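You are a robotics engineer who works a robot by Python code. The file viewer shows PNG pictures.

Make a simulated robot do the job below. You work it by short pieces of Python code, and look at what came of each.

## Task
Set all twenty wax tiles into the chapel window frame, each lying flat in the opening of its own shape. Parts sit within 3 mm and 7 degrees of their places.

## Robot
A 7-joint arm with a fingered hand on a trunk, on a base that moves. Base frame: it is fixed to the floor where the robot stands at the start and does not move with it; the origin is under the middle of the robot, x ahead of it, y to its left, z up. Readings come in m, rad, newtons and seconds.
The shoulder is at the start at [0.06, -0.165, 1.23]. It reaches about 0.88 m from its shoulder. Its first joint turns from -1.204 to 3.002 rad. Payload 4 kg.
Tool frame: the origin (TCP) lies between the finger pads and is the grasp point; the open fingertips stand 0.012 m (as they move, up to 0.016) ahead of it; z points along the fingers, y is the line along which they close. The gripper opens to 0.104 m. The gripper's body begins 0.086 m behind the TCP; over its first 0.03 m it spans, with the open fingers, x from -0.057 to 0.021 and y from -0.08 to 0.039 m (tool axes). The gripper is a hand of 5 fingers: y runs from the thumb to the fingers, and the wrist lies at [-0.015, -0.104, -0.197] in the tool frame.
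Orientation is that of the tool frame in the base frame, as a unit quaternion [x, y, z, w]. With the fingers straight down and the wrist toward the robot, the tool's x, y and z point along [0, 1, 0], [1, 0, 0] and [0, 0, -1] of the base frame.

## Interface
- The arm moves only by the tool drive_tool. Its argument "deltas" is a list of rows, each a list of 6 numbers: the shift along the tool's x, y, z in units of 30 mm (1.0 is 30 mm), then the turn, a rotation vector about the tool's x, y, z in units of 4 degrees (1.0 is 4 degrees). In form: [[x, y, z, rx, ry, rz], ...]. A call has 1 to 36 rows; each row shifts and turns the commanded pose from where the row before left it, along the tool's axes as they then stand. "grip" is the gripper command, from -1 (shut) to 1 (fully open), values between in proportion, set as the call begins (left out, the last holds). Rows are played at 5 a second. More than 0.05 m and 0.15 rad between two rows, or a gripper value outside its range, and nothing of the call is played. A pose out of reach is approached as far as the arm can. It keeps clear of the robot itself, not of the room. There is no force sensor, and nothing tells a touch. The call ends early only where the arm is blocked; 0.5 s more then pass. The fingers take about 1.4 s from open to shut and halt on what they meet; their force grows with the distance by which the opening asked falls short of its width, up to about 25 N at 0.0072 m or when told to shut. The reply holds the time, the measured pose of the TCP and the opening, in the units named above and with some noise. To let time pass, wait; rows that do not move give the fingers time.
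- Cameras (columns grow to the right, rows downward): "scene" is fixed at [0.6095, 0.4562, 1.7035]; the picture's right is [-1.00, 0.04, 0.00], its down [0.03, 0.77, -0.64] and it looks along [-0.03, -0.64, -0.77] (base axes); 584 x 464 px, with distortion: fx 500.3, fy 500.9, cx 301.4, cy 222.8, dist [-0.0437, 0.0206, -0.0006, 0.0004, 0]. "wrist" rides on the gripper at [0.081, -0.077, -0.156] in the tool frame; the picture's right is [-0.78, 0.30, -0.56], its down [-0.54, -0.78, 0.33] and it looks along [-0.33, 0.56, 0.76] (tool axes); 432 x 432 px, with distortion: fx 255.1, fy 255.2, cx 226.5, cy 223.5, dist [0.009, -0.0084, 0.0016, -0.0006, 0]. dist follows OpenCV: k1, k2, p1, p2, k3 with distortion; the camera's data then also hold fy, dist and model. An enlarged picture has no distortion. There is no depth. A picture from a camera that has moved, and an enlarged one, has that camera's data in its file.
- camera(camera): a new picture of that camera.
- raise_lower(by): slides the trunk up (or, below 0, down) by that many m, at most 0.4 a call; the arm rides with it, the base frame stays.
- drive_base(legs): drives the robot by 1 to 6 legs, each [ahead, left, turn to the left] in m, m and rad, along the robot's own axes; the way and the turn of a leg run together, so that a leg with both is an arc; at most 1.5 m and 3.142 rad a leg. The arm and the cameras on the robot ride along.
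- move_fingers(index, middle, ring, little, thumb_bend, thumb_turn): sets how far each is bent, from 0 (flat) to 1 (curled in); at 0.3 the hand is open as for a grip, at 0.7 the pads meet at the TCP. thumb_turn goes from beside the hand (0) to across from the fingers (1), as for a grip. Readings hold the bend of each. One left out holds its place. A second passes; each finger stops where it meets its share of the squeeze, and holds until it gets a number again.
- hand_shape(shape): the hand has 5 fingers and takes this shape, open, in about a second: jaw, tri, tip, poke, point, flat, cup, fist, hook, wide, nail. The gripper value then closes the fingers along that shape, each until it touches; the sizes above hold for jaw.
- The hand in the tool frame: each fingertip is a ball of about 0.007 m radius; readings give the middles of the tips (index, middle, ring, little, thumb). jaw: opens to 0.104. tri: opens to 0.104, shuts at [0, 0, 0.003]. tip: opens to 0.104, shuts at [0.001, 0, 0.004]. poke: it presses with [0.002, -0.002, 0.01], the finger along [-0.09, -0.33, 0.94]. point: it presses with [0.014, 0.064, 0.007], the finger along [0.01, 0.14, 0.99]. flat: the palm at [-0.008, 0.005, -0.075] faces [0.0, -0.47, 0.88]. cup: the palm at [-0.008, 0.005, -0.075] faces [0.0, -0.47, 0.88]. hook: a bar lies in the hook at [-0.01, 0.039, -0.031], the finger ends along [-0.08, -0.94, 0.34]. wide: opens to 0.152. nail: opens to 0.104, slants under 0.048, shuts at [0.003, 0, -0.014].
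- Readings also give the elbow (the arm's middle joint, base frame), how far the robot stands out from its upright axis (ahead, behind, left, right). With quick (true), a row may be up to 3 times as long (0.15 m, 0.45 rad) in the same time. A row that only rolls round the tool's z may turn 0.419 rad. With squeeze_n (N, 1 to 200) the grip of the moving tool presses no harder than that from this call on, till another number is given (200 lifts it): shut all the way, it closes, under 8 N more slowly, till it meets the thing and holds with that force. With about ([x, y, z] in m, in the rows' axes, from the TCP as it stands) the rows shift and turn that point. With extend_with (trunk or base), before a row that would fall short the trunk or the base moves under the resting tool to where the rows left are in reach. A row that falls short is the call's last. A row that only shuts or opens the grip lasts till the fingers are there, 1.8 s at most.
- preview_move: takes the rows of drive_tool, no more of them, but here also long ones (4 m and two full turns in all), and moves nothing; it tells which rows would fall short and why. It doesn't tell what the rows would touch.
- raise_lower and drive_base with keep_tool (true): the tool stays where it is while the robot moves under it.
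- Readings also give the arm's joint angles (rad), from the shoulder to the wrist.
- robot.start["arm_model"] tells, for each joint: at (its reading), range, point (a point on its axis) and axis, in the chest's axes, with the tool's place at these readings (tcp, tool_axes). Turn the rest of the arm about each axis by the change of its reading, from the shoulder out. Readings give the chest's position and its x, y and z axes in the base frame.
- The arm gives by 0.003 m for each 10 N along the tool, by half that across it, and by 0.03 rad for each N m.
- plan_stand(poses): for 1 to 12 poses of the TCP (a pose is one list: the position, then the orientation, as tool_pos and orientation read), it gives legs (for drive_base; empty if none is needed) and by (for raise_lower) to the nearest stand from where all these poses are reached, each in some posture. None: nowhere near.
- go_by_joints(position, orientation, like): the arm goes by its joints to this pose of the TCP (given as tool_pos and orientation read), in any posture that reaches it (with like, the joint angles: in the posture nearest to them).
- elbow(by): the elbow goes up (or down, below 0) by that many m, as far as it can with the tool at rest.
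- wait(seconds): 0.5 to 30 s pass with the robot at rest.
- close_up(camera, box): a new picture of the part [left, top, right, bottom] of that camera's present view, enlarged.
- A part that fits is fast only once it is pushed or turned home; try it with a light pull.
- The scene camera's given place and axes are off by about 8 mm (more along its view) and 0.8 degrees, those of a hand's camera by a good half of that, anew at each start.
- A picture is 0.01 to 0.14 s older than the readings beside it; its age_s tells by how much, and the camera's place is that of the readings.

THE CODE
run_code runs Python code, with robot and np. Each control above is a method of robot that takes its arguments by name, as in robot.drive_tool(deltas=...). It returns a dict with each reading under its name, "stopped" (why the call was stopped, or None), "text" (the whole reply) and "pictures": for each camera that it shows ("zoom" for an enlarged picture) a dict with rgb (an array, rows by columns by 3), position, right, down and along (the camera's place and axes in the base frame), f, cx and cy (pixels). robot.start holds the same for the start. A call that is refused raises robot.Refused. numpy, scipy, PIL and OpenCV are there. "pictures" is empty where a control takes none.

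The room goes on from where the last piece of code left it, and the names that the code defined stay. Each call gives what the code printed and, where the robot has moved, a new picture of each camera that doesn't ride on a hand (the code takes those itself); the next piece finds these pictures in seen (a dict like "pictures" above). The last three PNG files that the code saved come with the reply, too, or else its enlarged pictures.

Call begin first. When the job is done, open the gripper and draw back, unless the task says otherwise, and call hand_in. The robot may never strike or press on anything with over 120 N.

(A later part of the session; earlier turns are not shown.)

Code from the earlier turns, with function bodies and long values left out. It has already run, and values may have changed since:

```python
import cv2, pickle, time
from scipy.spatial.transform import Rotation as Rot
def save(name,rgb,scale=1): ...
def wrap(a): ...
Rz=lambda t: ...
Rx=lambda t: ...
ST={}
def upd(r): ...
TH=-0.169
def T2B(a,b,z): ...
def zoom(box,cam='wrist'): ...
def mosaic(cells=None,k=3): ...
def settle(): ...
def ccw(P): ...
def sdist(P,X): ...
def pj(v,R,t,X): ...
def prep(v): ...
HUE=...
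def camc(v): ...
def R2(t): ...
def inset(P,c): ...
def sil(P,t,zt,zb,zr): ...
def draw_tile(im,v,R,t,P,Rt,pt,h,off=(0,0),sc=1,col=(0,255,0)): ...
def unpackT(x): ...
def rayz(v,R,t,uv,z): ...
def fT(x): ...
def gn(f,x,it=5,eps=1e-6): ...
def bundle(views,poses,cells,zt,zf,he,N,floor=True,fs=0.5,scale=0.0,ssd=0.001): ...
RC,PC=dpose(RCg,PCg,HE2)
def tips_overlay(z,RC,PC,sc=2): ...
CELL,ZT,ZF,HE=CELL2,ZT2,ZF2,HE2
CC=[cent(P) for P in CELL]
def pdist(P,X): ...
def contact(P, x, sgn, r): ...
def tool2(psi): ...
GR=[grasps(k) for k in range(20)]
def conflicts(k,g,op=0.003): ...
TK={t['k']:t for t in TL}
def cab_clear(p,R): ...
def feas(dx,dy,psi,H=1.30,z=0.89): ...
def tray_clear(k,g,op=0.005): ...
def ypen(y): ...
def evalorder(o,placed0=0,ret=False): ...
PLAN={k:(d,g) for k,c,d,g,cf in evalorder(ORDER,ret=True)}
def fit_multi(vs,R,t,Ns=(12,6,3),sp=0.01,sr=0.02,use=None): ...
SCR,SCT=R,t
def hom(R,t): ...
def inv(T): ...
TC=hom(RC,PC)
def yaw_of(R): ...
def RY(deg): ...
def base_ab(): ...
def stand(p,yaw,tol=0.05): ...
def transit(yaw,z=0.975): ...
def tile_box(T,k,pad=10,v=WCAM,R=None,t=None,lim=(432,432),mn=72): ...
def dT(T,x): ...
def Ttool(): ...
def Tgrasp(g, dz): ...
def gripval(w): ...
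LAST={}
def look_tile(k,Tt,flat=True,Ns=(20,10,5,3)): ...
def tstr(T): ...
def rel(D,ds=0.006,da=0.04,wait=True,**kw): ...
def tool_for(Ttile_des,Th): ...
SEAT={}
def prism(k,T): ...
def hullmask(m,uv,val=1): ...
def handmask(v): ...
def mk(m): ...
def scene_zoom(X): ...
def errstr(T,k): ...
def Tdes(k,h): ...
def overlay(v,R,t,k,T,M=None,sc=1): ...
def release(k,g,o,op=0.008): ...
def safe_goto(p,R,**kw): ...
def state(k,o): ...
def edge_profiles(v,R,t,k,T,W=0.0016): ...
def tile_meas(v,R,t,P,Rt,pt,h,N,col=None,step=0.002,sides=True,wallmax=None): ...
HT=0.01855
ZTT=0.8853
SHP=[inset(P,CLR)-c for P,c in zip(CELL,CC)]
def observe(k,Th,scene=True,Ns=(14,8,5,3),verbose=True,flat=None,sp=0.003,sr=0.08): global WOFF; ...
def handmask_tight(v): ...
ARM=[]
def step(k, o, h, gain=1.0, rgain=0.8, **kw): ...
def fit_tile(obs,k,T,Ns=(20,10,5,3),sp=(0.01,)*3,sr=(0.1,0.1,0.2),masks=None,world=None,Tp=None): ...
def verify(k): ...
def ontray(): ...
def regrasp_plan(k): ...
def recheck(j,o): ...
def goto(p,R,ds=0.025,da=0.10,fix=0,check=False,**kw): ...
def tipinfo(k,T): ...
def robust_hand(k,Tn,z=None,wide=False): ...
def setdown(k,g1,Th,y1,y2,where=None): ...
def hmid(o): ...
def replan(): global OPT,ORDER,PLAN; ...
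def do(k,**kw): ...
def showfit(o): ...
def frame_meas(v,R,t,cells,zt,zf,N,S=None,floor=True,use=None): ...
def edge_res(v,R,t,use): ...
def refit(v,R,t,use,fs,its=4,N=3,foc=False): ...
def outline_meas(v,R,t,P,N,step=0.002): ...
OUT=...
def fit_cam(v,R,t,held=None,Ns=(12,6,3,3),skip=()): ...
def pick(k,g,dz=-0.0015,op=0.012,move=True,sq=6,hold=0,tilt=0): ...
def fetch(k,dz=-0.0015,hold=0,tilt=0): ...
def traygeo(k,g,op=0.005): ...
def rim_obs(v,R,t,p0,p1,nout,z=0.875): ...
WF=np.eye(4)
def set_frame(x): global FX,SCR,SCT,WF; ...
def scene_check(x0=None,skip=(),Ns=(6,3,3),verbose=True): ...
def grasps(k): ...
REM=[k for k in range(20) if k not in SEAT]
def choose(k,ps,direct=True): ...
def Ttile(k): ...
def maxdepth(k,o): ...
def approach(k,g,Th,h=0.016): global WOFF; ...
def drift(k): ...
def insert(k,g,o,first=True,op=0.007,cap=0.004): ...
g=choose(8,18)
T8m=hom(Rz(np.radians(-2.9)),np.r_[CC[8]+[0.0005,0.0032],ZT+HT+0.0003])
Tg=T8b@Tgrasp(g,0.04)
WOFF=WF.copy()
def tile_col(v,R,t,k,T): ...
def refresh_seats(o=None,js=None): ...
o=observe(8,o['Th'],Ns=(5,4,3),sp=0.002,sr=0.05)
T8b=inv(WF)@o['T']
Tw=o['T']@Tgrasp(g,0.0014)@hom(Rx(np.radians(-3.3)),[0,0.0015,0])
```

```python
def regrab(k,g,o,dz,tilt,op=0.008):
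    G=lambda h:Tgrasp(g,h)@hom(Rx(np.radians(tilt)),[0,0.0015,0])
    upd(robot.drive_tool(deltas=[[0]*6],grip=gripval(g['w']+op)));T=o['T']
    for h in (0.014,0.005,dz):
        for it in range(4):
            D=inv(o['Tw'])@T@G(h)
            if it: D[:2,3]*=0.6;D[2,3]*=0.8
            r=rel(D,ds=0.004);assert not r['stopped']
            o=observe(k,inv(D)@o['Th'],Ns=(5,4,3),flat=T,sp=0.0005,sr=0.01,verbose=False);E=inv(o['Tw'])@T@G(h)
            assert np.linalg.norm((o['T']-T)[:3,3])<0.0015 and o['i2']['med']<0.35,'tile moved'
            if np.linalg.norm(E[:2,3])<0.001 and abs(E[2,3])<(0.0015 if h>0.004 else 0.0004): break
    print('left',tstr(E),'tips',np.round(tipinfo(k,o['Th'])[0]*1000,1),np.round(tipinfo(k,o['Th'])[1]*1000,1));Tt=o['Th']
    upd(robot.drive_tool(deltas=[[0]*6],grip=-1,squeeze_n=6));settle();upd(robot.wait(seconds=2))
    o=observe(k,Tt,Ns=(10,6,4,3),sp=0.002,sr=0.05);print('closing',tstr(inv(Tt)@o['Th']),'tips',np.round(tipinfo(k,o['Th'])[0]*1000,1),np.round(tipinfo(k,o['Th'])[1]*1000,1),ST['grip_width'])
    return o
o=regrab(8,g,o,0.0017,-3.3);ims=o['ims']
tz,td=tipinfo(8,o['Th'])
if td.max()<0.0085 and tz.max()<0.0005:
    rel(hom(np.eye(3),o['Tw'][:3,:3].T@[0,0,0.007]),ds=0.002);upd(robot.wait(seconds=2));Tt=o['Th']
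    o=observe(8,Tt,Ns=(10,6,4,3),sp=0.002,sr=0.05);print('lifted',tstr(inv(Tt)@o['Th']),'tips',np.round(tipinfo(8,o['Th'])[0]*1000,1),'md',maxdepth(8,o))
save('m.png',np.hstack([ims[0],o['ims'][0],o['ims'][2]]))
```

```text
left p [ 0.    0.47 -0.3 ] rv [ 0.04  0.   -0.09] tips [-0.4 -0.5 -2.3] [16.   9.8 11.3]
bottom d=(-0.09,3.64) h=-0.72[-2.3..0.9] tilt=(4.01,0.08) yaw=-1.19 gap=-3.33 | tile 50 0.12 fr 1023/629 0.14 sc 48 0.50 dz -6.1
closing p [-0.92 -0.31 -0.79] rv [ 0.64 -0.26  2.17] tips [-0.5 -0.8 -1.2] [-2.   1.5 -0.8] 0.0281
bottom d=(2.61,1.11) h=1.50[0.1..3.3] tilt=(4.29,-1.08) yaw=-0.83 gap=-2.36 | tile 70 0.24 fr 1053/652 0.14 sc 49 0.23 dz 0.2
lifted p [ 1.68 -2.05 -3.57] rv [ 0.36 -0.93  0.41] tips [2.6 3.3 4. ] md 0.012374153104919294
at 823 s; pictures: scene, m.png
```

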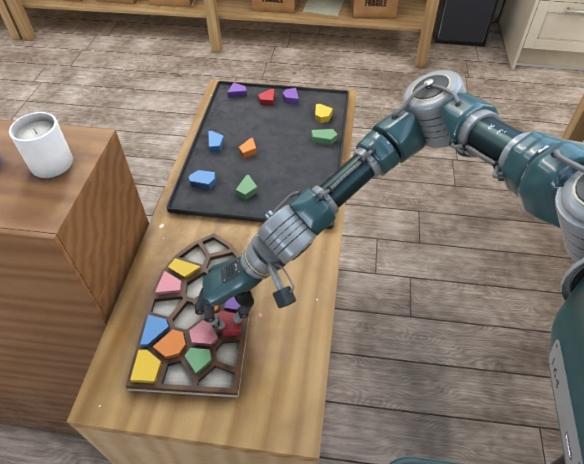

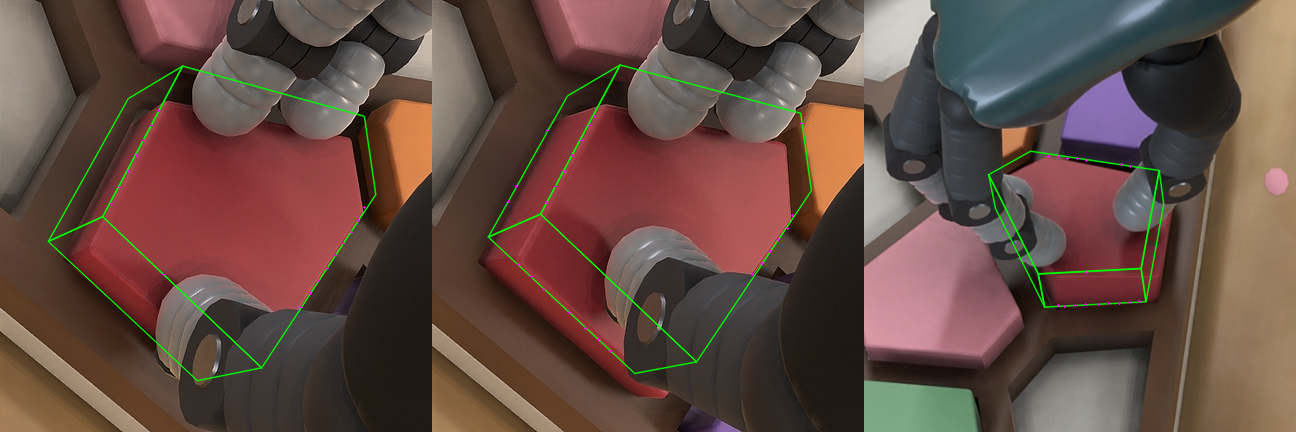

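```python
rel(hom(np.eye(3),o['Tw'][:3,:3].T@[0,0,0.025]),ds=0.005)
upd(robot.drive_tool(deltas=[[0]*6],grip=gripval(0.08)));settle();scene_check(skip=(8,))
def find_in_cell(k):
    global WOFF
    v=mosaic([(0,0),(0,1),(1,0),(1,1)],2);Tn=Tdes(k,-0.005);Th=inv(WOFF@Ttool())@Tn;z=zoom(tile_box(Th,k,14));s=scene_zoom(Tn[:3,3])
    C0=WOFF@Ttool()@TC;R,t,i2=fit_cam(v,C0[:3,:3],C0[:3,3],(k,Th),skip=(k,));Tw=hom(R,t)@inv(TC);WOFF=Tw@inv(Ttool());res=[];hm=[mk(handmask(z)),None]
    starts=[(0,0,-0.0103),(0,0,0.0005)]+[(tl*np.cos(a),tl*np.sin(a),-0.0006-tl*0.00036) for tl in(4,9,14) for a in np.arange(8)*np.pi/4]
    for rx,ry,h in starts:
        Rr=Rot.from_rotvec(np.radians([rx,ry,0])).as_matrix();T0=hom(Rr,np.r_[CC[k],ZT+h]+Rr[:,2]*HT)
        T,i=fit_tile([(z,R,t),(s,SCR,SCT)],k,T0,(10,6,4,3),sp=(0.002,)*3,sr=(0.06,)*3,world=np.eye(4),masks=hm);res.append((np.exp(-(i['r']/0.8)**2).sum(),T,i))
    res.sort(key=lambda x:-x[0]);sc,T,i=res[0];print([int(r[0]) for r in res[:8]],errstr(T,k),i['n'],round(i['med'],2))
    B=prism(k,T)[len(SHP[k]):];print('bottom corners: height',np.round((B[:,2]-ZT)*1000,1),'outside by',np.round(sdist(CELL[k],B)*1000,1))
    ims=[overlay(z,R,t,k,T,i['M'][0]),z['rgb'],overlay(s,SCR,SCT,k,T,i['M'][1])[15:447,76:508]];save('m.png',np.hstack(ims))
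    return dict(Tw=Tw,T=T,Th=inv(Tw)@T,i2=i2,v=v,z=z,s=s,ims=ims)
o=find_in_cell(8)
```

```text
frame at mm,deg [ -2.42 -11.08] 2.86 change [-0.01 -0.  ] 1458 0.1
[226, 225, 225, 225, 223, 223, 197, 128] bottom d=(0.39,-0.08) h=-10.57[-10.6..-10.5] tilt=(-0.15,-0.07) yaw=0.52 gap=0.10 [159, 90] 0.12
bottom corners: height [-10.6 -10.6 -10.5 -10.5 -10.6] outside by [-0.9 -0.5 -0.4 -0.1 -0.5]
at 828 s; pictures: scene, m.png
```

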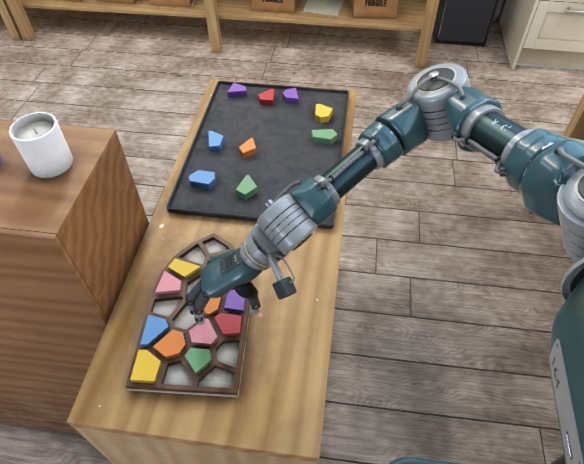

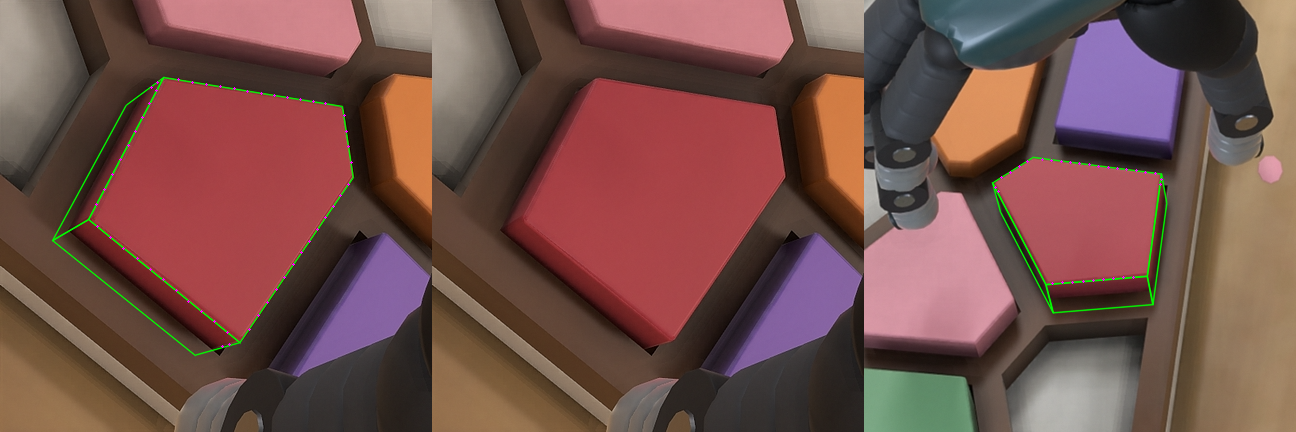

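```python
o=verify(8);assert o['ok'];TK[8]['T']=None
for k_,ps in ((10,-12),(9,84),(14,60),(17,-24),(18,120),(19,45),(1,-6),(2,81),(7,-6)): choose(k_,ps)
def do(k,**kw):
    print('== tile',k,TK[k]['c']);g=PLAN[k][1];assert not g['tf']&set(SEAT)
    g,Th=fetch(k,**kw);LAST['g']=g
    refresh_seats();o=approach(k,g,Th);o=insert(k,g,o);assert o['ok'];return o
o=do(10,dz=-0.001)
```

```text
bottom d=(0.39,-0.05) h=-10.55[-10.6..-10.5] tilt=(-0.15,-0.09) yaw=0.50 gap=0.10 | tile 159 0.11 fr 1239/851 0.12 sc 90 0.10 dz -0.0
SEATED 8 above floor -0.29 tilt 0.17 | flat fit gap 0.20 med 0.10 inl 241
== tile 10 green
seen vs map p [-0.59 -0.59 -0.2 ] rv [-0.04 -0.    0.04] [197] 0.08
closing p [-1.39  0.45  0.24] rv [ 0.08  0.42 -0.49] score [115, 115, 115, 115] med 0.16 tip z [-4.8 -3.9 -4.4] dist [6.5 6.  5.1] w 0.0375 0.0438
held low p [-0.53 -0.41 -0.12] rv [-0.61 -1.04  0.97] score [111, 111, 111, 111] med 0.16 tip z [-5.2 -4.2 -3.8] dist [7.2 6.6 4.8]
lifted p [-0.43  0.28 -0.19] rv [-0.46 -1.07 -0.63] score [109, 109, 109, 109] med 0.13 tip z [-5.2 -4.2 -4.3] dist [6.9 6.7 5.2]
seats moved/med/inliers 0:0.0/0.05/183 15:0.3/0.10/110 12:0.1/0.06/106 11:0.2/0.09/111 16:0.0/0.05/161 13:0.0/0.06/159 6:0.2/0.07/151 4:0.1/0.11/134 3:0.0/0.06/85 5:0.0/0.04/157 8:0.1/0.05/83
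carried p [-0.46 -0.1   0.1 ] rv [-0.49 -0.58  1.22] score [106, 106, 106, 106] med 0.15 tip z [-5.6 -4.7 -2.9] dist [7.5 7.  4.6]
bottom d=(-0.69,-0.08) h=15.73[15.3..16.2] tilt=(-1.06,0.22) yaw=0.39 gap=-0.02 | tile 129 0.24 fr 922/594 0.10 sc 76 0.26 dz 0.4
bottom d=(0.04,0.21) h=6.45[6.3..6.6] tilt=(-0.26,0.05) yaw=0.20 gap=0.36 | tile 125 0.15 fr 879/526 0.11 sc 78 0.39 dz -0.3 slip 0.2/0.4 arm 0.3/0.3
bottom d=(-0.30,0.03) h=2.41[2.1..2.8] tilt=(-0.27,0.51) yaw=0.21 gap=0.32 | tile 108 0.16 fr 855/498 0.11 sc 63 0.24 dz 0.0 slip 0.2/0.4 arm 0.3/0.2
max depth 5.7
bottom d=(0.15,0.29) h=-1.62[-2.3..-0.8] tilt=(0.04,1.47) yaw=-1.22 gap=0.01 | tile 93 0.41 fr 825/469 0.12 sc 0 0.39 dz -0.0 slip 0.4/1.7 arm 0.9/0.5
      frozen h -1.9, lag -0.1, drift [-0.1  0.2]
bottom d=(-0.55,0.37) h=-4.65[-5.5..-3.6] tilt=(0.29,1.91) yaw=-1.05 gap=-0.52 | tile 92 0.44 fr 840/462 0.13 sc 0 0.44 dz 0.0 slip 0.3/1.0 arm 1.1/0.2
      frozen h -5.2, lag 0.8, drift [0.  0.1]
opened 0.0356 -> 0.0417
bottom d=(-0.79,-0.20) h=-9.73[-10.8..-8.4] tilt=(-0.12,2.28) yaw=-1.03 gap=-0.37 | tile 89 0.26 fr 832/457 0.12 sc 45 0.30 dz -0.5
NOT SEATED 10 above floor 0.51 tilt 2.29 | flat fit gap 0.12 med 0.44 inl 100
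Traceback (most recent call last):
  File "code84", line 8, in <module>
    o=do(10,dz=-0.001)
  File "code84", line 7, in do
    refresh_seats();o=approach(k,g,Th);o=insert(k,g,o);assert o['ok'];return o
                                                              ~^^^^^^
AssertionError
at 869 s; pictures: scene, m.png
```

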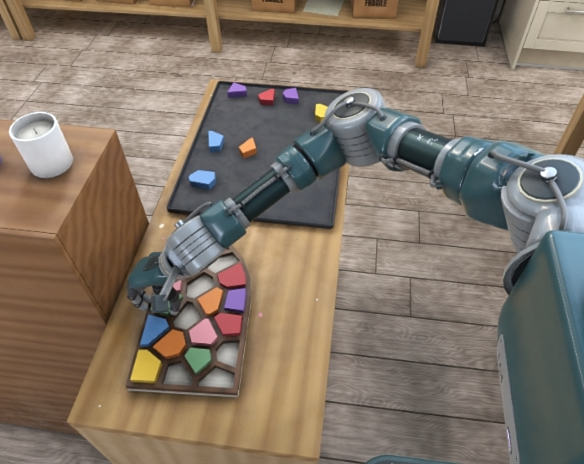

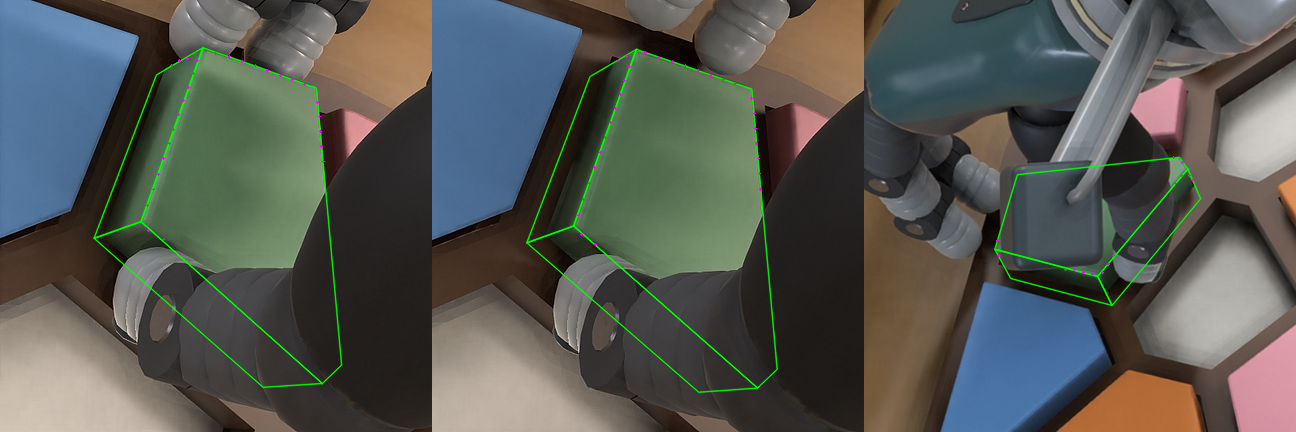

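```python
def leave(k,o):
    rel(hom(np.eye(3),o['Tw'][:3,:3].T@[0,0,0.03]),ds=0.005)
    D=hom(np.eye(3),[-0.015,-0.012,-0.01]);rel(D,ds=0.008,grip=gripval(0.075));settle()
    scene_check(skip=(k,));o=verify(k);LAST['o']=o;return o
def insert(k,g,o,first=True,op=0.007,cap=0.004):
    LAST['o']=o
    if first: o=step(k,o,0.0065,gain=0.8,rgain=0.9)
    d0=drift(k)
    for attempt in range(4):
        for it in range(9):
            o=step(k,o,0.0024,gain=0.55,rgain=0.6);gap,h0,h1,tl=state(k,o)
            assert np.linalg.norm(drift(k)-d0)<0.003,'frame slides'
            if gap>(0.0002 if it<4 else 0.00005) and tl<1.0: break
        Th0=o['Th'];md=maxdepth(k,o);goal=-float(min(md,cap));print('max depth %.1f'%(md*1000));assert md>0.0013,'no room for the fingers'
        done=False;cum=0;o=step(k,o,max(goal,-0.002),gain=0.5,rgain=0.5)
        for it in range(4):
            gap,h0,h1,tl=state(k,o);h=hmid(o);cum+=ARM[-1][2][2,3];hf=hmid(dict(T=o['Tw']@Th0))
            print('      frozen h %.1f, lag %.1f, drift %s'%(hf*1000,cum*1000,np.round((drift(k)-d0)*1000,1)))
            assert np.linalg.norm(drift(k)-d0)<0.003,'frame slides'
            if tl>3.5 or h-hf>0.0015: break
            if h1<-0.0008 and hf<-0.001 and tl<2.0 and (h<goal+0.0009 or h1<-0.0025) and (gap>-0.00005 or h1<-0.002): done=True;break
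            if it==3 or cum<-0.0018: break
            if gap<-0.00015 and h1>-0.002: o=step(k,o,max(h-0.0003,goal),gain=0.5,rgain=0.4)
            else: o=step(k,o,max(h-0.0024,goal),gain=0.45,rgain=0.4)
        if done: break
        print('not in; again');o=step(k,o,0.005,gain=0.3,rgain=0)
        Th,i=robust_hand(k,o['Th']);assert i['ok'];o=observe(k,Th,Ns=(5,3,3),sp=0.001,sr=0.03)
    else: raise RuntimeError('does not go in')
    ims=o['ims'];w=ST['grip_width']
    upd(robot.drive_tool(deltas=[[0]*6],grip=gripval(w+op)));settle();print('opened',w,'->',ST['grip_width'])
    o=verify(k);LAST['o']=o;SEAT.pop(k,None)
    if not(hmid(o)<-0.0085 and o['i1']['inl']>50):
        o['ok']=False;save('m.png',np.hstack([ims[0],o['ims'][0],o['ims'][2]]));return o
    o=leave(k,o)
    save('m.png',np.hstack([ims[0],o['ims'][0],o['ims'][2]]));return o
o=leave(10,LAST['o']);save('m.png',np.hstack(o['ims']))
```

```text
frame at mm,deg [ -2.41 -11.07] 2.88 change [0.01 0.01] 1357 0.09
bottom d=(-0.22,-0.65) h=-10.28[-10.5..-10.0] tilt=(-0.53,0.31) yaw=0.31 gap=-0.15 | tile 162 0.10 fr 854/501 0.09 sc 163 0.11 dz 0.6
SEATED 10 above floor -0.02 tilt 0.62 | flat fit gap -0.15 med 0.14 inl 315
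at 872 s; pictures: scene, m.png
```

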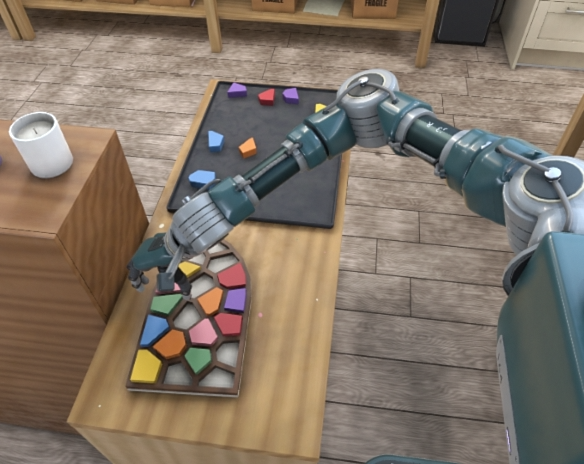

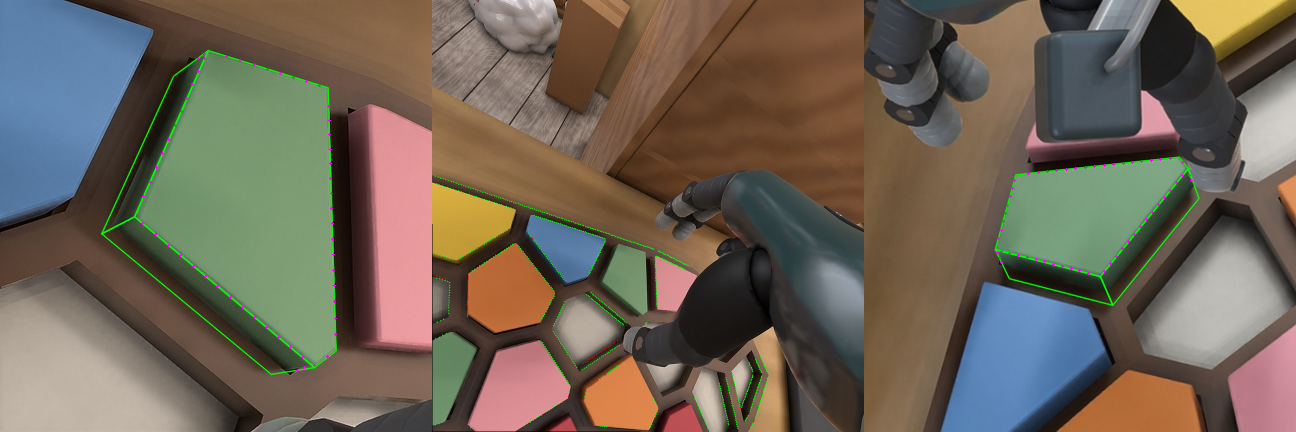

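```python
k=9;g,Th=fetch(9,dz=0.0011,tilt=-2.4,hold=6)
```

```text
seen vs map p [ 0.02 -1.41 -0.58] rv [-0.16 -0.03 -0.18] [222] 0.11
closing p [-1.78 -3.54 -0.1 ] rv [-0.13 -0.61 -1.34] score [165, 165, 165, 165] med 0.15 tip z [-1.9 -1.4 -3.6] dist [6.  6.7 4.8] w 0.0518 0.057
held low p [-0.01 -0.03 -0.05] rv [ 0.05 -0.27  0.09] score [166, 166, 166, 166] med 0.15 tip z [-1.9 -1.5 -3.5] dist [6.  6.7 4.8]
lifted p [-0.04 -0.09  0.02] rv [ 0.21 -0.24  0.15] score [163, 162, 162, 162] med 0.12 tip z [-2.  -1.6 -3.5] dist [6.1 6.8 4.7]
at 908 s; pictures: scene, m.png
```

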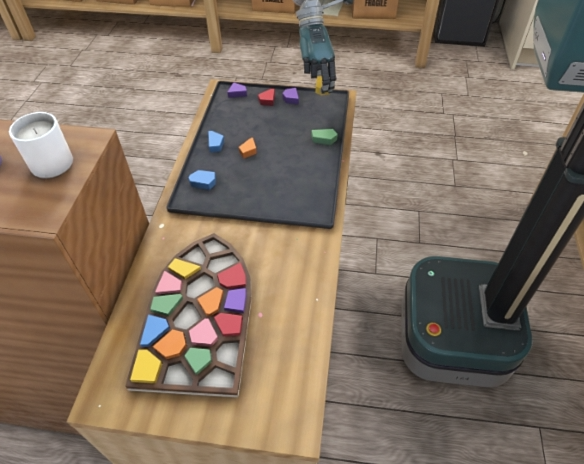

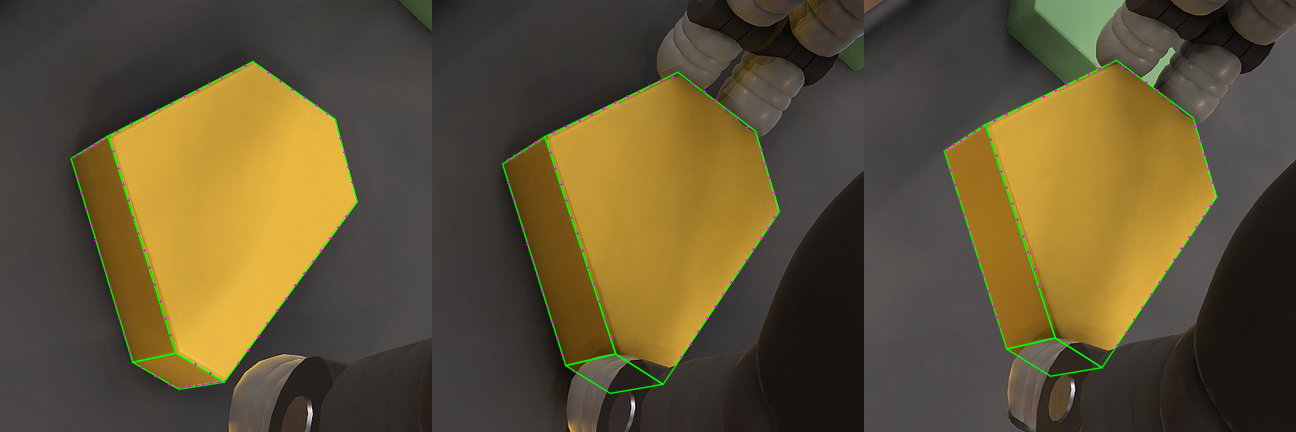

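```python
refresh_seats();o=approach(k,g,Th);print('md',maxdepth(k,o));o=insert(k,g,o)
```

```text
seats moved/med/inliers 0:0.0/0.05/183 15:0.0/0.12/114 12:0.0/0.06/108 11:0.0/0.12/111 16:0.0/0.05/161 13:0.0/0.07/159 6:0.0/0.07/146 4:0.0/0.10/134 3:0.0/0.07/86 5:0.1/0.05/158 8:0.0/0.05/84 10:0.1/0.07/155
carried p [-0.14 -0.25 -0.06] rv [-0.08 -1.47  0.12] score [151, 151, 151, 151] med 0.17 tip z [-2.  -1.6 -3.3] dist [6.4 5.6 4.5]
bottom d=(-0.31,0.07) h=15.03[14.8..15.3] tilt=(0.24,0.42) yaw=-0.02 gap=0.40 | tile 191 0.15 fr 1183/716 0.14 sc 140 0.15 dz 0.1
md 0.0018613043213061564
bottom d=(0.52,-0.41) h=6.45[6.3..6.6] tilt=(-0.27,0.07) yaw=-0.04 gap=-0.02 | tile 191 0.14 fr 1149/679 0.13 sc 137 0.12 dz 0.1 slip 0.1/0.1 arm 0.7/0.2
bottom d=(-0.63,-0.91) h=3.23[2.8..3.7] tilt=(-0.74,0.49) yaw=-0.74 gap=-0.60 | tile 192 0.15 fr 1147/675 0.13 sc 138 0.12 dz 0.0 slip 0.2/0.9 arm 1.1/0.2
bottom d=(0.83,-0.77) h=2.36[2.2..2.5] tilt=(-0.25,-0.00) yaw=-0.25 gap=-0.55 | tile 192 0.13 fr 1142/674 0.14 sc 136 0.11 dz 0.1 slip 0.0/0.1 arm 1.1/0.3
bottom d=(0.09,0.15) h=2.36[2.3..2.4] tilt=(0.07,0.04) yaw=0.34 gap=0.41 | tile 192 0.13 fr 1127/668 0.14 sc 138 0.11 dz 0.0 slip 0.2/0.3 arm 0.6/0.3
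max depth 1.6
bottom d=(0.50,-0.02) h=-1.50[-1.7..-1.3] tilt=(-0.34,0.15) yaw=0.97 gap=-0.21 | tile 156 0.09 fr 1128/657 0.13 sc 108 0.10 dz 0.0 slip 0.5/1.2 arm 0.1/0.3
      frozen h -1.7, lag 0.0, drift [-0.7  0.8]
bottom d=(0.51,0.16) h=-1.63[-1.8..-1.4] tilt=(-0.38,0.12) yaw=0.97 gap=-0.12 | tile 155 0.08 fr 1107/639 0.13 sc 109 0.11 dz 0.1 slip 0.0/0.0 arm 0.4/0.4
      frozen h -1.8, lag -0.0, drift [-0.7  0.8]
bottom d=(0.40,0.12) h=-1.59[-1.6..-1.5] tilt=(-0.08,0.10) yaw=0.11 gap=0.22 | tile 154 0.08 fr 1118/648 0.14 sc 106 0.10 dz 0.1 slip 0.2/0.4 arm 0.4/0.2
      frozen h -1.6, lag -0.2, drift [-0.7  0.7]
opened 0.0509 -> 0.0555
bottom d=(0.52,-0.46) h=-10.11[-10.4..-9.8] tilt=(-0.60,-0.39) yaw=-0.18 gap=-0.09 | tile 139 0.09 fr 1105/657 0.13 sc 99 0.14 dz -1.0
SEATED 9 above floor 0.15 tilt 0.71 | flat fit gap 0.03 med 0.11 inl 210
frame at mm,deg [ -2.42 -11.05] 2.88 change [-0.02  0.02] 1418 0.09
bottom d=(0.58,-0.36) h=-10.31[-10.5..-10.2] tilt=(0.28,-0.06) yaw=0.07 gap=-0.06 | tile 161 0.05 fr 1329/744 0.14 sc 135 0.10 dz -0.2
SEATED 9 above floor -0.05 tilt 0.29 | flat fit gap -0.07 med 0.12 inl 287
at 928 s; pictures: scene, m.png
```

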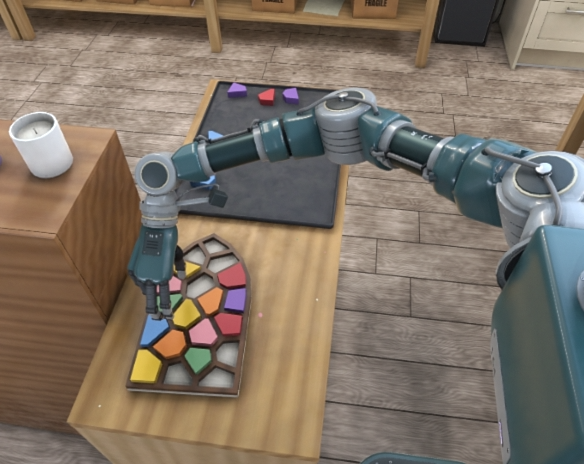

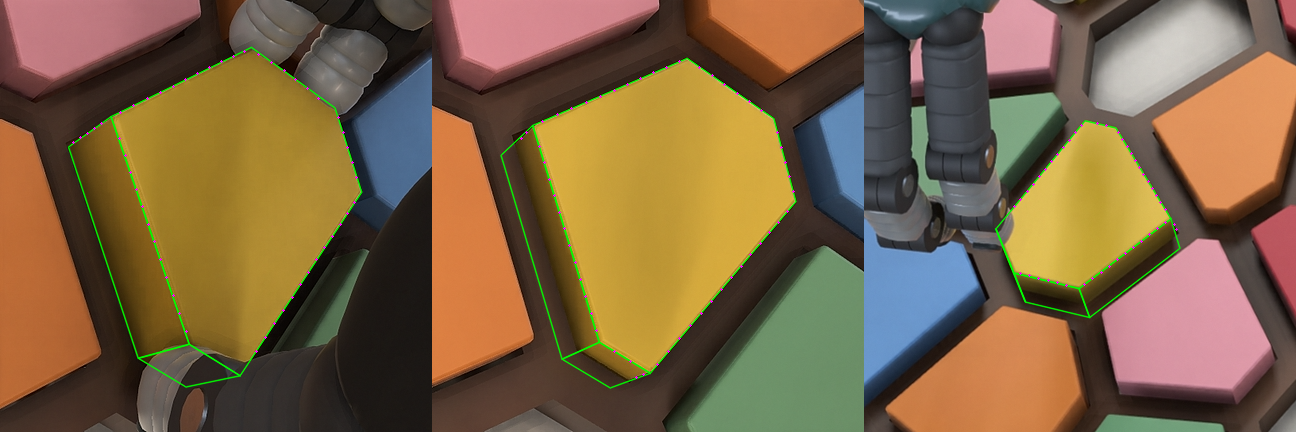

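```python
o=do(14,dz=0.0011,tilt=-2.4,hold=5)
```

```text
== tile 14 blue
seen vs map p [-0.35 -1.25  0.64] rv [ 0.09 -0.16 -0.07] [255] 0.19
closing p [-0.57 -0.16 -0.01] rv [ 0.04 -0.45 -0.86] score [160, 160, 160, 160] med 0.15 tip z [-2.2 -1.7 -3.9] dist [6.8 7.2 5.3] w 0.0542 0.0591
held low p [-0.15  0.06  0.1 ] rv [0.89 1.13 1.16] score [164, 164, 164, 160] med 0.13 tip z [-0.6 -2.2 -3.1] dist [6.8 6.4 4.5]
lifted p [-0.1   0.36  0.15] rv [0.95 1.58 0.54] score [160, 159, 159, 159] med 0.14 tip z [-0.6 -2.1 -3. ] dist [6.5 6.2 5. ]
seats moved/med/inliers 0:0.0/0.05/183 15:0.1/0.12/113 12:0.0/0.06/107 11:0.0/0.11/106 16:0.0/0.05/161 13:0.0/0.07/157 6:0.1/0.07/148 4:0.2/0.09/134 3:0.0/0.05/87 5:0.0/0.04/157 8:0.0/0.04/83 10:0.0/0.07/155 9:0.1/0.07/141
carried p [ 0.32 -0.2  -0.25] rv [-0.48 -0.72  0.27] score [147, 147, 147, 146] med 0.14 tip z [-0.2 -2.  -2.9] dist [6.6 6.  4.8]
Traceback (most recent call last):
  File "code88", line 1, in <module>
    o=do(14,dz=0.0011,tilt=-2.4,hold=5)
  File "code84", line 7, in do
    refresh_seats();o=approach(k,g,Th);o=insert(k,g,o);assert o['ok'];return o
                      ~~~~~~~~^^^^^^^^
  File "code80", line 20, in approach
    T2,i=robust_hand(k,Th);print('carried',tstr(inv(Th)@T2),i['txt']);assert i['ok'];Th=T2
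                                                                             ~^^^^^^
AssertionError
at 962 s; pictures: scene, m.png
```

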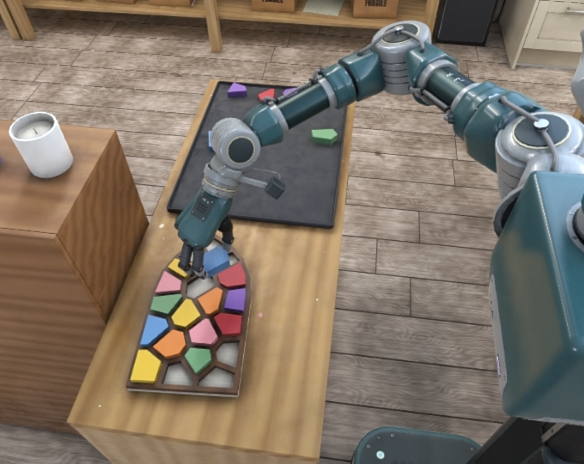

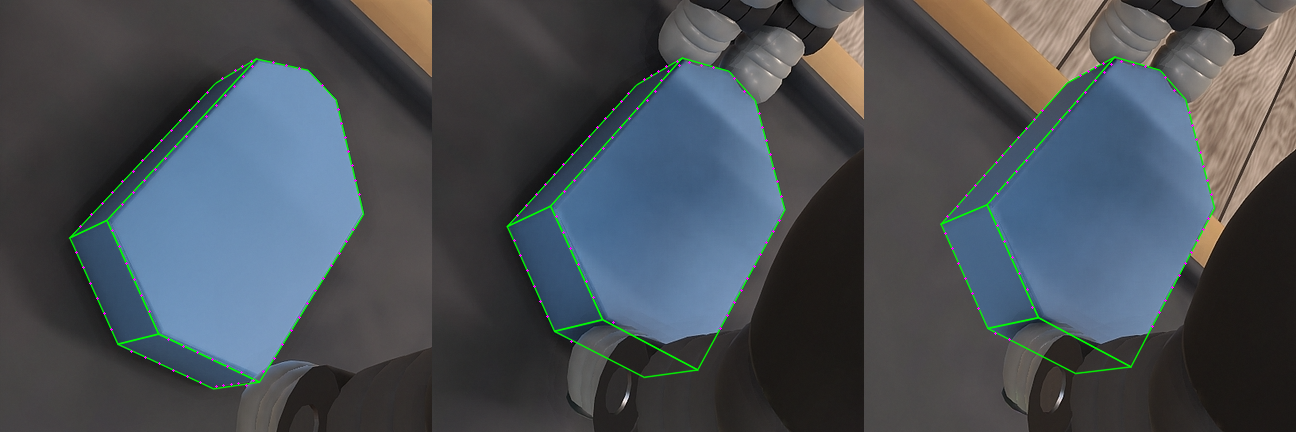

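```python
_rh=robust_hand
def robust_hand(k,Tn,z=None,wide=False):
    if z is None: z=zoom(tile_box(Tn,k,16))
    hm=[mk(handmask_tight(z))];res=[]
    Ty=lambda dx,dy,a:hom(np.eye(3),[dx,dy,0])@Tn@hom(Rz(np.radians(a)),[0,0,0])
    starts=[(0,0,0),(0,-0.002,0),(0,0.002,0),(0.003,-0.001,0),(-0.003,-0.001,0),(0,-0.001,6),(0,-0.001,-6)]
    if wide: starts+=[(dx,-0.001,a) for dx in(-0.005,0,0.005) for a in(-20,-13,-7,7,13,20)]
    for s in starts:
        T,i=fit_tile([(z,RC,PC)],k,Ty(*s),(12,7),sp=(0.004,0.004,0.0004),sr=(0.015,0.015,0.3),masks=hm,Tp=Tn)
        T,i=fit_tile([(z,RC,PC)],k,T,(5,3),sp=(0.003,)*3,sr=(0.06,)*3,masks=hm)
        res.append(((np.exp(-(i['r']/0.8)**2)).sum(),T,i))
    res.sort(key=lambda x:-x[0]);sc,T,i=res[0];i['scores']=[int(r[0]) for r in res]
    LAST['im']=overlay(z,RC,PC,k,T,i['M'][0]);LAST['z']=z
    tz,td=tipinfo(k,T);i['ok']=bool(tz.max()<0.0008 and tz[:2].mean()<0 and tz[2]<-0.0005 and tz.min()>-0.011 and td.max()<0.0088 and td.min()>0.003 and i['med']<0.45 and sc>80)
    i['txt']='score %s med %.2f tip z %s dist %s'%(i['scores'][:2],i['med'],np.round(tz*1000,1),np.round(td*1000,1))
    if not i['ok'] and not wide: return robust_hand(k,Tn,z,True)
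    return T,i
k=14;g=PLAN[k][1];o=approach(k,g,LAST['Th']);print('md',maxdepth(k,o));o=insert(k,g,o)
```

```text
carried p [ 0.31 -0.2  -0.24] rv [-0.46 -0.71  0.27] score [150, 150] med 0.13 tip z [-0.2 -2.  -2.9] dist [6.6 6.  4.8]
bottom d=(1.36,1.16) h=16.66[15.9..17.4] tilt=(-1.08,-1.31) yaw=-0.12 gap=-1.14 | tile 182 0.15 fr 1418/691 0.18 sc 162 0.17 dz 0.1
md 0.0011453434580335209
bottom d=(2.31,1.14) h=6.73[6.5..7.0] tilt=(-0.38,0.11) yaw=-0.22 gap=-1.95 | tile 190 0.14 fr 1395/646 0.20 sc 162 0.16 dz 0.1 slip 0.1/0.4 arm 2.3/0.2
bottom d=(0.73,0.09) h=1.99[1.8..2.2] tilt=(0.25,-0.36) yaw=0.27 gap=-0.10 | tile 184 0.15 fr 1385/620 0.21 sc 163 0.18 dz 0.1 slip 0.1/0.6 arm 0.7/0.2
bottom d=(0.71,0.25) h=2.30[2.1..2.6] tilt=(0.29,-0.38) yaw=0.31 gap=-0.09 | tile 186 0.14 fr 1387/623 0.20 sc 163 0.16 dz 0.1 slip 0.0/0.1 arm 0.4/0.3
bottom d=(-0.75,-0.01) h=2.50[2.2..2.7] tilt=(-0.39,0.29) yaw=-0.49 gap=-0.18 | tile 188 0.14 fr 1372/619 0.21 sc 163 0.23 dz 0.2 slip 0.2/0.7 arm 0.9/0.4
bottom d=(-0.01,-1.02) h=2.72[2.6..2.9] tilt=(-0.31,-0.15) yaw=1.24 gap=-0.68 | tile 155 0.17 fr 1388/626 0.19 sc 162 0.27 dz 0.1 slip 0.6/1.4 arm 0.6/0.3
bottom d=(-0.31,-0.06) h=2.56[1.7..3.5] tilt=(1.16,1.70) yaw=0.30 gap=0.29 | tile 199 0.13 fr 1377/615 0.20 sc 165 0.17 dz 0.1 slip 0.3/2.0 arm 0.4/0.2
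bottom d=(-0.35,0.18) h=2.77[2.3..3.3] tilt=(1.12,0.79) yaw=-1.01 gap=-0.07 | tile 198 0.14 fr 1357/622 0.20 sc 163 0.18 dz 0.1 slip 0.7/1.4 arm 0.8/0.3
bottom d=(-1.10,0.74) h=2.04[1.8..2.3] tilt=(0.53,0.22) yaw=-0.23 gap=-0.64 | tile 197 0.13 fr 1345/619 0.21 sc 161 0.46 dz -0.2 slip 0.2/0.3 arm 1.3/0.2
bottom d=(0.40,0.25) h=1.70[1.0..2.5] tilt=(0.39,1.46) yaw=0.67 gap=0.14 | tile 196 0.14 fr 1354/623 0.20 sc 160 0.22 dz 0.0 slip 0.6/1.4 arm 1.1/0.3
bottom d=(-0.36,0.76) h=2.31[1.8..2.8] tilt=(0.96,0.19) yaw=-0.34 gap=-0.31 | tile 174 0.26 fr 1378/611 0.21 sc 160 0.32 dz -0.1 slip 0.3/0.8 arm 0.5/0.3
max depth 1.7
bottom d=(0.59,-0.05) h=-1.59[-2.4..-0.7] tilt=(0.42,-1.70) yaw=0.32 gap=0.03 | tile 134 0.17 fr 1377/605 0.22 sc 119 0.24 dz -0.1 slip 0.5/1.7 arm 0.6/0.4
      frozen h -1.2, lag -0.5, drift [0.4 1.1]
bottom d=(-0.25,-0.37) h=-1.91[-2.0..-1.8] tilt=(-0.28,-0.07) yaw=-0.22 gap=0.16 | tile 138 0.22 fr 1354/610 0.21 sc 102 0.22 dz -0.1 slip 0.5/1.0 arm 0.8/0.4
      frozen h -1.3, lag -0.5, drift [0.7 0.6]
opened 0.0542 -> 0.0621
bottom d=(0.35,-0.24) h=-10.44[-10.9..-9.9] tilt=(0.49,-0.82) yaw=0.68 gap=-0.04 | tile 144 0.08 fr 1334/593 0.21 sc 113 0.21 dz 0.3
SEATED 14 above floor -0.18 tilt 0.95 | flat fit gap 0.29 med 0.32 inl 214
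frame at mm,deg [ -2.4  -11.05] 2.88 change [0.02 0.  ] 966 0.09
bottom d=(0.15,-0.25) h=-10.24[-10.6..-9.9] tilt=(0.52,-0.40) yaw=0.50 gap=0.15 | tile 120 0.05 fr 1642/706 0.14 sc 162 0.15 dz 0.6
SEATED 14 above floor 0.02 tilt 0.66 | flat fit gap 0.25 med 0.16 inl 267
at 981 s; pictures: scene, m.png
```

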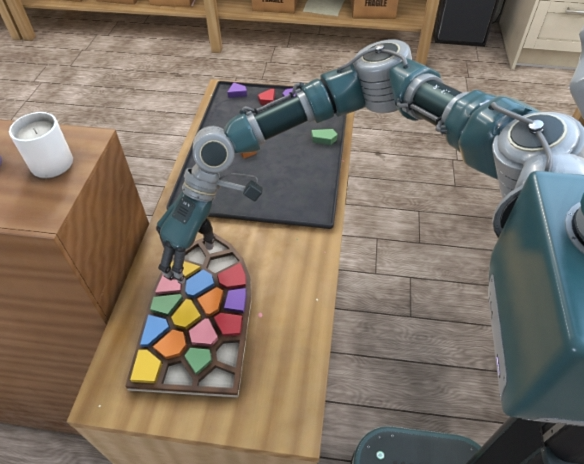

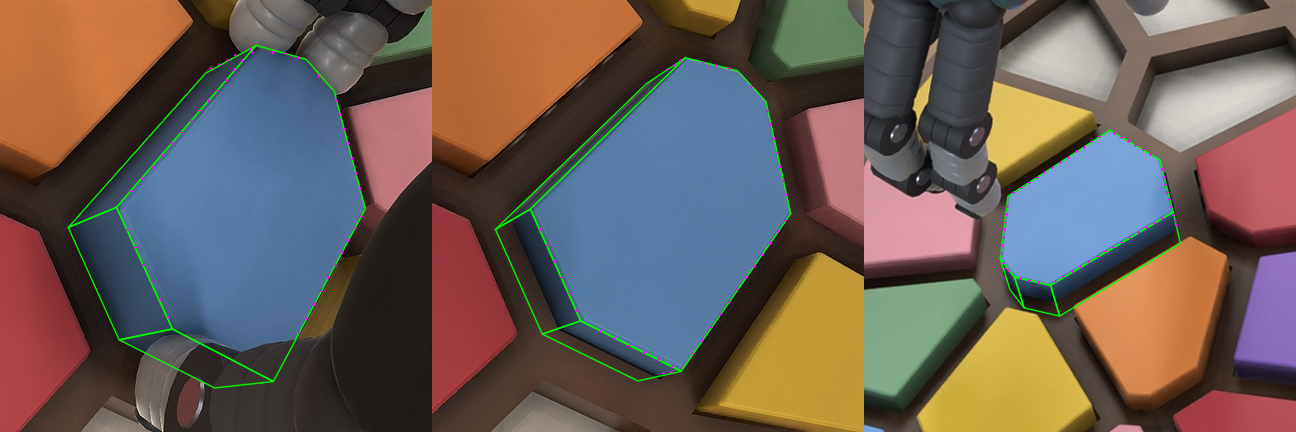

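```python
o=do(17,dz=-0.001)
```

```text
== tile 17 purple
seen vs map p [-0.55 -0.1   1.22] rv [-0.28  0.04  0.06] [247] 0.12
closing p [-0.4   1.25 -0.17] rv [-0.32 -0.2   0.32] score [188, 188] med 0.08 tip z [-5.  -6.  -3.8] dist [7.1 6.9 5. ] w 0.0387 0.0474
held low p [-0.03 -0.01  0.35] rv [0.64 0.7  0.18] score [181, 181] med 0.09 tip z [-4.9 -6.  -3.9] dist [7.3 7.  4.4]
lifted p [-0.22  0.26  0.45] rv [-0.5   0.8  -0.66] score [184, 184] med 0.10 tip z [-5.2 -5.9 -3.8] dist [7.3 5.7 4.2]
seats moved/med/inliers 0:0.0/0.05/183 15:0.0/0.12/114 12:0.0/0.05/109 11:0.1/0.14/112 16:0.0/0.04/161 13:0.0/0.06/154 6:0.0/0.07/147 4:0.0/0.09/134 3:0.0/0.06/86 5:0.0/0.04/159 8:0.1/0.07/83 10:0.4/0.06/156 9:0.5/0.11/143 14:0.1/0.16/141
carried p [ 0.18 -0.28 -0.2 ] rv [0.94 0.04 0.28] score [178, 177] med 0.11 tip z [-4.8 -5.  -5.1] dist [7.1 6.6 5.3]
bottom d=(-1.03,-0.80) h=16.37[16.3..16.4] tilt=(-0.08,-0.15) yaw=0.03 gap=-0.64 | tile 213 0.14 fr 607/250 0.11 sc 154 0.25 dz -0.1
bottom d=(-1.26,0.18) h=6.91[6.9..7.0] tilt=(0.06,-0.10) yaw=-0.32 gap=-0.62 | tile 208 0.41 fr 525/215 0.11 sc 153 0.39 dz 0.2 slip 0.4/0.4 arm 1.1/0.2
bottom d=(0.05,-0.90) h=2.31[2.1..2.5] tilt=(-0.27,-0.36) yaw=0.12 gap=-0.12 | tile 195 0.15 fr 490/220 0.13 sc 140 0.28 dz -0.1 slip 0.3/0.6 arm 0.9/0.2
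bottom d=(-0.34,-1.01) h=1.37[1.2..1.5] tilt=(-0.36,-0.13) yaw=0.28 gap=-0.19 | tile 192 0.13 fr 488/218 0.13 sc 123 0.26 dz -0.1 slip 0.2/0.4 arm 1.0/0.3
bottom d=(-0.32,0.10) h=2.80[2.8..2.8] tilt=(-0.04,-0.08) yaw=-0.33 gap=0.28 | tile 202 0.13 fr 495/212 0.13 sc 145 0.27 dz -0.0 slip 0.2/0.7 arm 0.5/0.3
max depth 4.3
bottom d=(-0.32,0.88) h=-1.04[-1.4..-0.7] tilt=(0.72,-0.48) yaw=-0.77 gap=-0.36 | tile 154 0.16 fr 493/221 0.13 sc 87 0.29 dz 0.0 slip 0.3/1.0 arm 0.9/0.1
      frozen h -1.3, lag -0.7, drift [-1.1 -0. ]
bottom d=(0.26,0.50) h=-2.55[-2.6..-2.5] tilt=(0.13,0.12) yaw=0.15 gap=0.02 | tile 154 0.11 fr 491/219 0.14 sc 91 0.26 dz -0.0 slip 0.1/1.0 arm 1.4/0.5
      frozen h -2.9, lag 0.6, drift [-0.8 -0.5]
bottom d=(0.10,0.22) h=-3.90[-4.1..-3.7] tilt=(0.39,0.18) yaw=0.05 gap=0.38 | tile 151 0.10 fr 490/218 0.14 sc 89 0.30 dz 0.0 slip 0.1/0.3 arm 0.2/0.0
      frozen h -4.3, lag 0.6, drift [-0.1  0.9]
opened 0.0397 -> 0.0452
bottom d=(0.59,0.58) h=-9.43[-9.5..-9.4] tilt=(-0.05,0.11) yaw=-0.19 gap=-0.21 | tile 146 0.11 fr 486/214 0.14 sc 100 0.29 dz 0.2
SEATED 17 above floor 0.83 tilt 0.12 | flat fit gap 0.06 med 0.32 inl 215
frame at mm,deg [ -2.41 -11.05] 2.88 change [-0.01 -0.  ] 906 0.09
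bottom d=(0.82,-0.41) h=-10.59[-10.9..-10.3] tilt=(-0.59,-0.04) yaw=-0.03 gap=-0.21 | tile 161 0.08 fr 752/392 0.11 sc 160 0.18 dz -0.7
SEATED 17 above floor -0.33 tilt 0.59 | flat fit gap 0.09 med 0.29 inl 267
at 1028 s; pictures: scene, m.png
```

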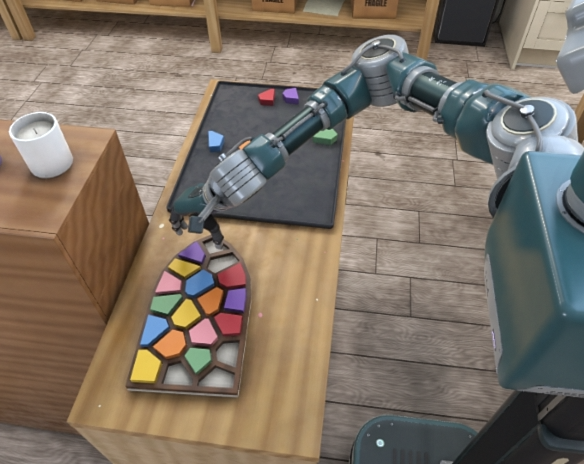

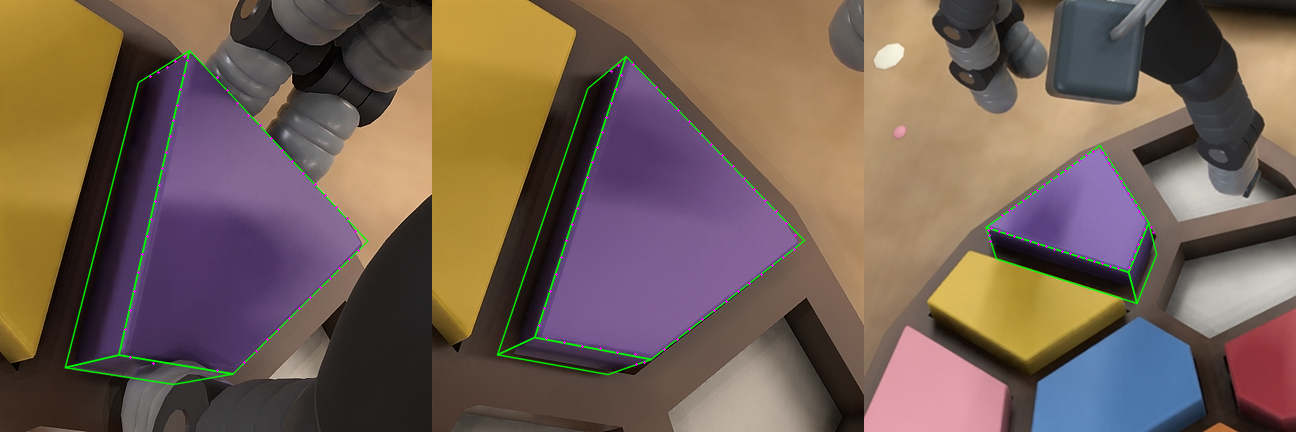

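```python
o=do(18,dz=0.0011,tilt=-3.2,hold=5)
```

```text
== tile 18 green
seen vs map p [-1.04  0.35 -0.85] rv [ 0.11 -0.09 -0.28] [226] 0.15
closing p [ 0.27 -0.44 -0.05] rv [ 0.44 -0.04 -0.14] score [127, 126] med 0.15 tip z [-1.8 -1.3 -3.7] dist [6.4 5.7 5.1] w 0.0314 0.0362
held low p [-0.07  0.03  0.1 ] rv [-0.26  0.62 -0.24] score [126, 126] med 0.18 tip z [-2.  -2.1 -3.3] dist [6.3 5.8 5.5]
lifted p [-0.05  0.14 -0.11] rv [-0.31  0.74 -0.24] score [123, 122] med 0.15 tip z [-1.8 -1.9 -3.1] dist [6.2 5.8 5.6]
seats moved/med/inliers 0:0.0/0.05/183 15:0.0/0.11/113 12:0.0/0.06/108 11:0.0/0.13/110 16:0.0/0.04/161 13:0.0/0.06/153 6:0.0/0.06/148 4:0.0/0.09/134 3:0.0/0.06/87 5:0.0/0.04/158 8:0.1/0.05/84 10:0.0/0.06/157 9:0.0/0.10/142 14:0.0/0.16/142 17:0.2/0.15/160
carried p [ 0.01 -0.34  0.42] rv [-0.41  0.07  0.07] score [108, 108] med 0.13 tip z [-2.1 -2.1 -3.7] dist [6.6 6.1 5.3]
bottom d=(-0.54,1.47) h=15.42[15.3..15.6] tilt=(0.44,0.16) yaw=0.23 gap=-1.00 | tile 119 0.16 fr 635/424 0.09 sc 109 0.26 dz 0.3
bottom d=(-0.40,-0.17) h=7.70[7.6..7.8] tilt=(-0.14,0.20) yaw=0.21 gap=0.15 | tile 134 0.18 fr 610/403 0.09 sc 102 0.20 dz 0.1 slip 0.2/0.2 arm 1.5/0.4
bottom d=(-0.14,0.09) h=1.14[1.0..1.2] tilt=(0.22,0.14) yaw=0.21 gap=0.42 | tile 152 0.22 fr 594/370 0.09 sc 113 0.24 dz 0.0 slip 0.1/0.3 arm 1.4/0.2
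max depth 2.4
bottom d=(1.27,0.54) h=-1.63[-2.6..-0.6] tilt=(0.77,-1.63) yaw=0.30 gap=-0.64 | tile 106 0.21 fr 619/387 0.10 sc 81 0.35 dz -0.1 slip 0.4/1.5 arm 0.8/0.6
      frozen h -1.4, lag -0.6, drift [-0.3 -0.1]
bottom d=(0.83,0.29) h=-1.89[-3.1..-0.8] tilt=(0.33,-1.96) yaw=0.52 gap=-0.24 | tile 110 0.26 fr 630/404 0.09 sc 81 0.43 dz -0.1 slip 0.3/0.9 arm 0.5/0.2
      frozen h -1.7, lag -0.6, drift [ 0.6 -0.5]
bottom d=(0.14,0.13) h=-2.55[-3.4..-1.9] tilt=(-0.31,-1.29) yaw=0.04 gap=0.45 | tile 107 0.24 fr 615/385 0.09 sc 84 0.51 dz 0.0 slip 0.4/0.7 arm 0.4/0.3
      frozen h -2.3, lag -0.3, drift [ 0.7 -0.5]
opened 0.0304 -> 0.0363
bottom d=(0.50,0.44) h=-10.26[-10.5..-10.0] tilt=(0.56,-0.06) yaw=0.21 gap=-0.07 | tile 124 0.09 fr 612/387 0.09 sc 75 0.20 dz 0.3
SEATED 18 above floor 0.00 tilt 0.56 | flat fit gap -0.10 med 0.23 inl 169
frame at mm,deg [ -2.38 -11.06] 2.89 change [ 0.03 -0.01] 649 0.07
bottom d=(0.56,0.32) h=-10.30[-10.4..-10.2] tilt=(0.21,0.00) yaw=0.29 gap=-0.04 | tile 168 0.05 fr 678/343 0.16 sc 131 0.15 dz 0.1
SEATED 18 above floor -0.04 tilt 0.21 | flat fit gap -0.01 med 0.14 inl 283
at 1082 s; pictures: scene, m.png
```

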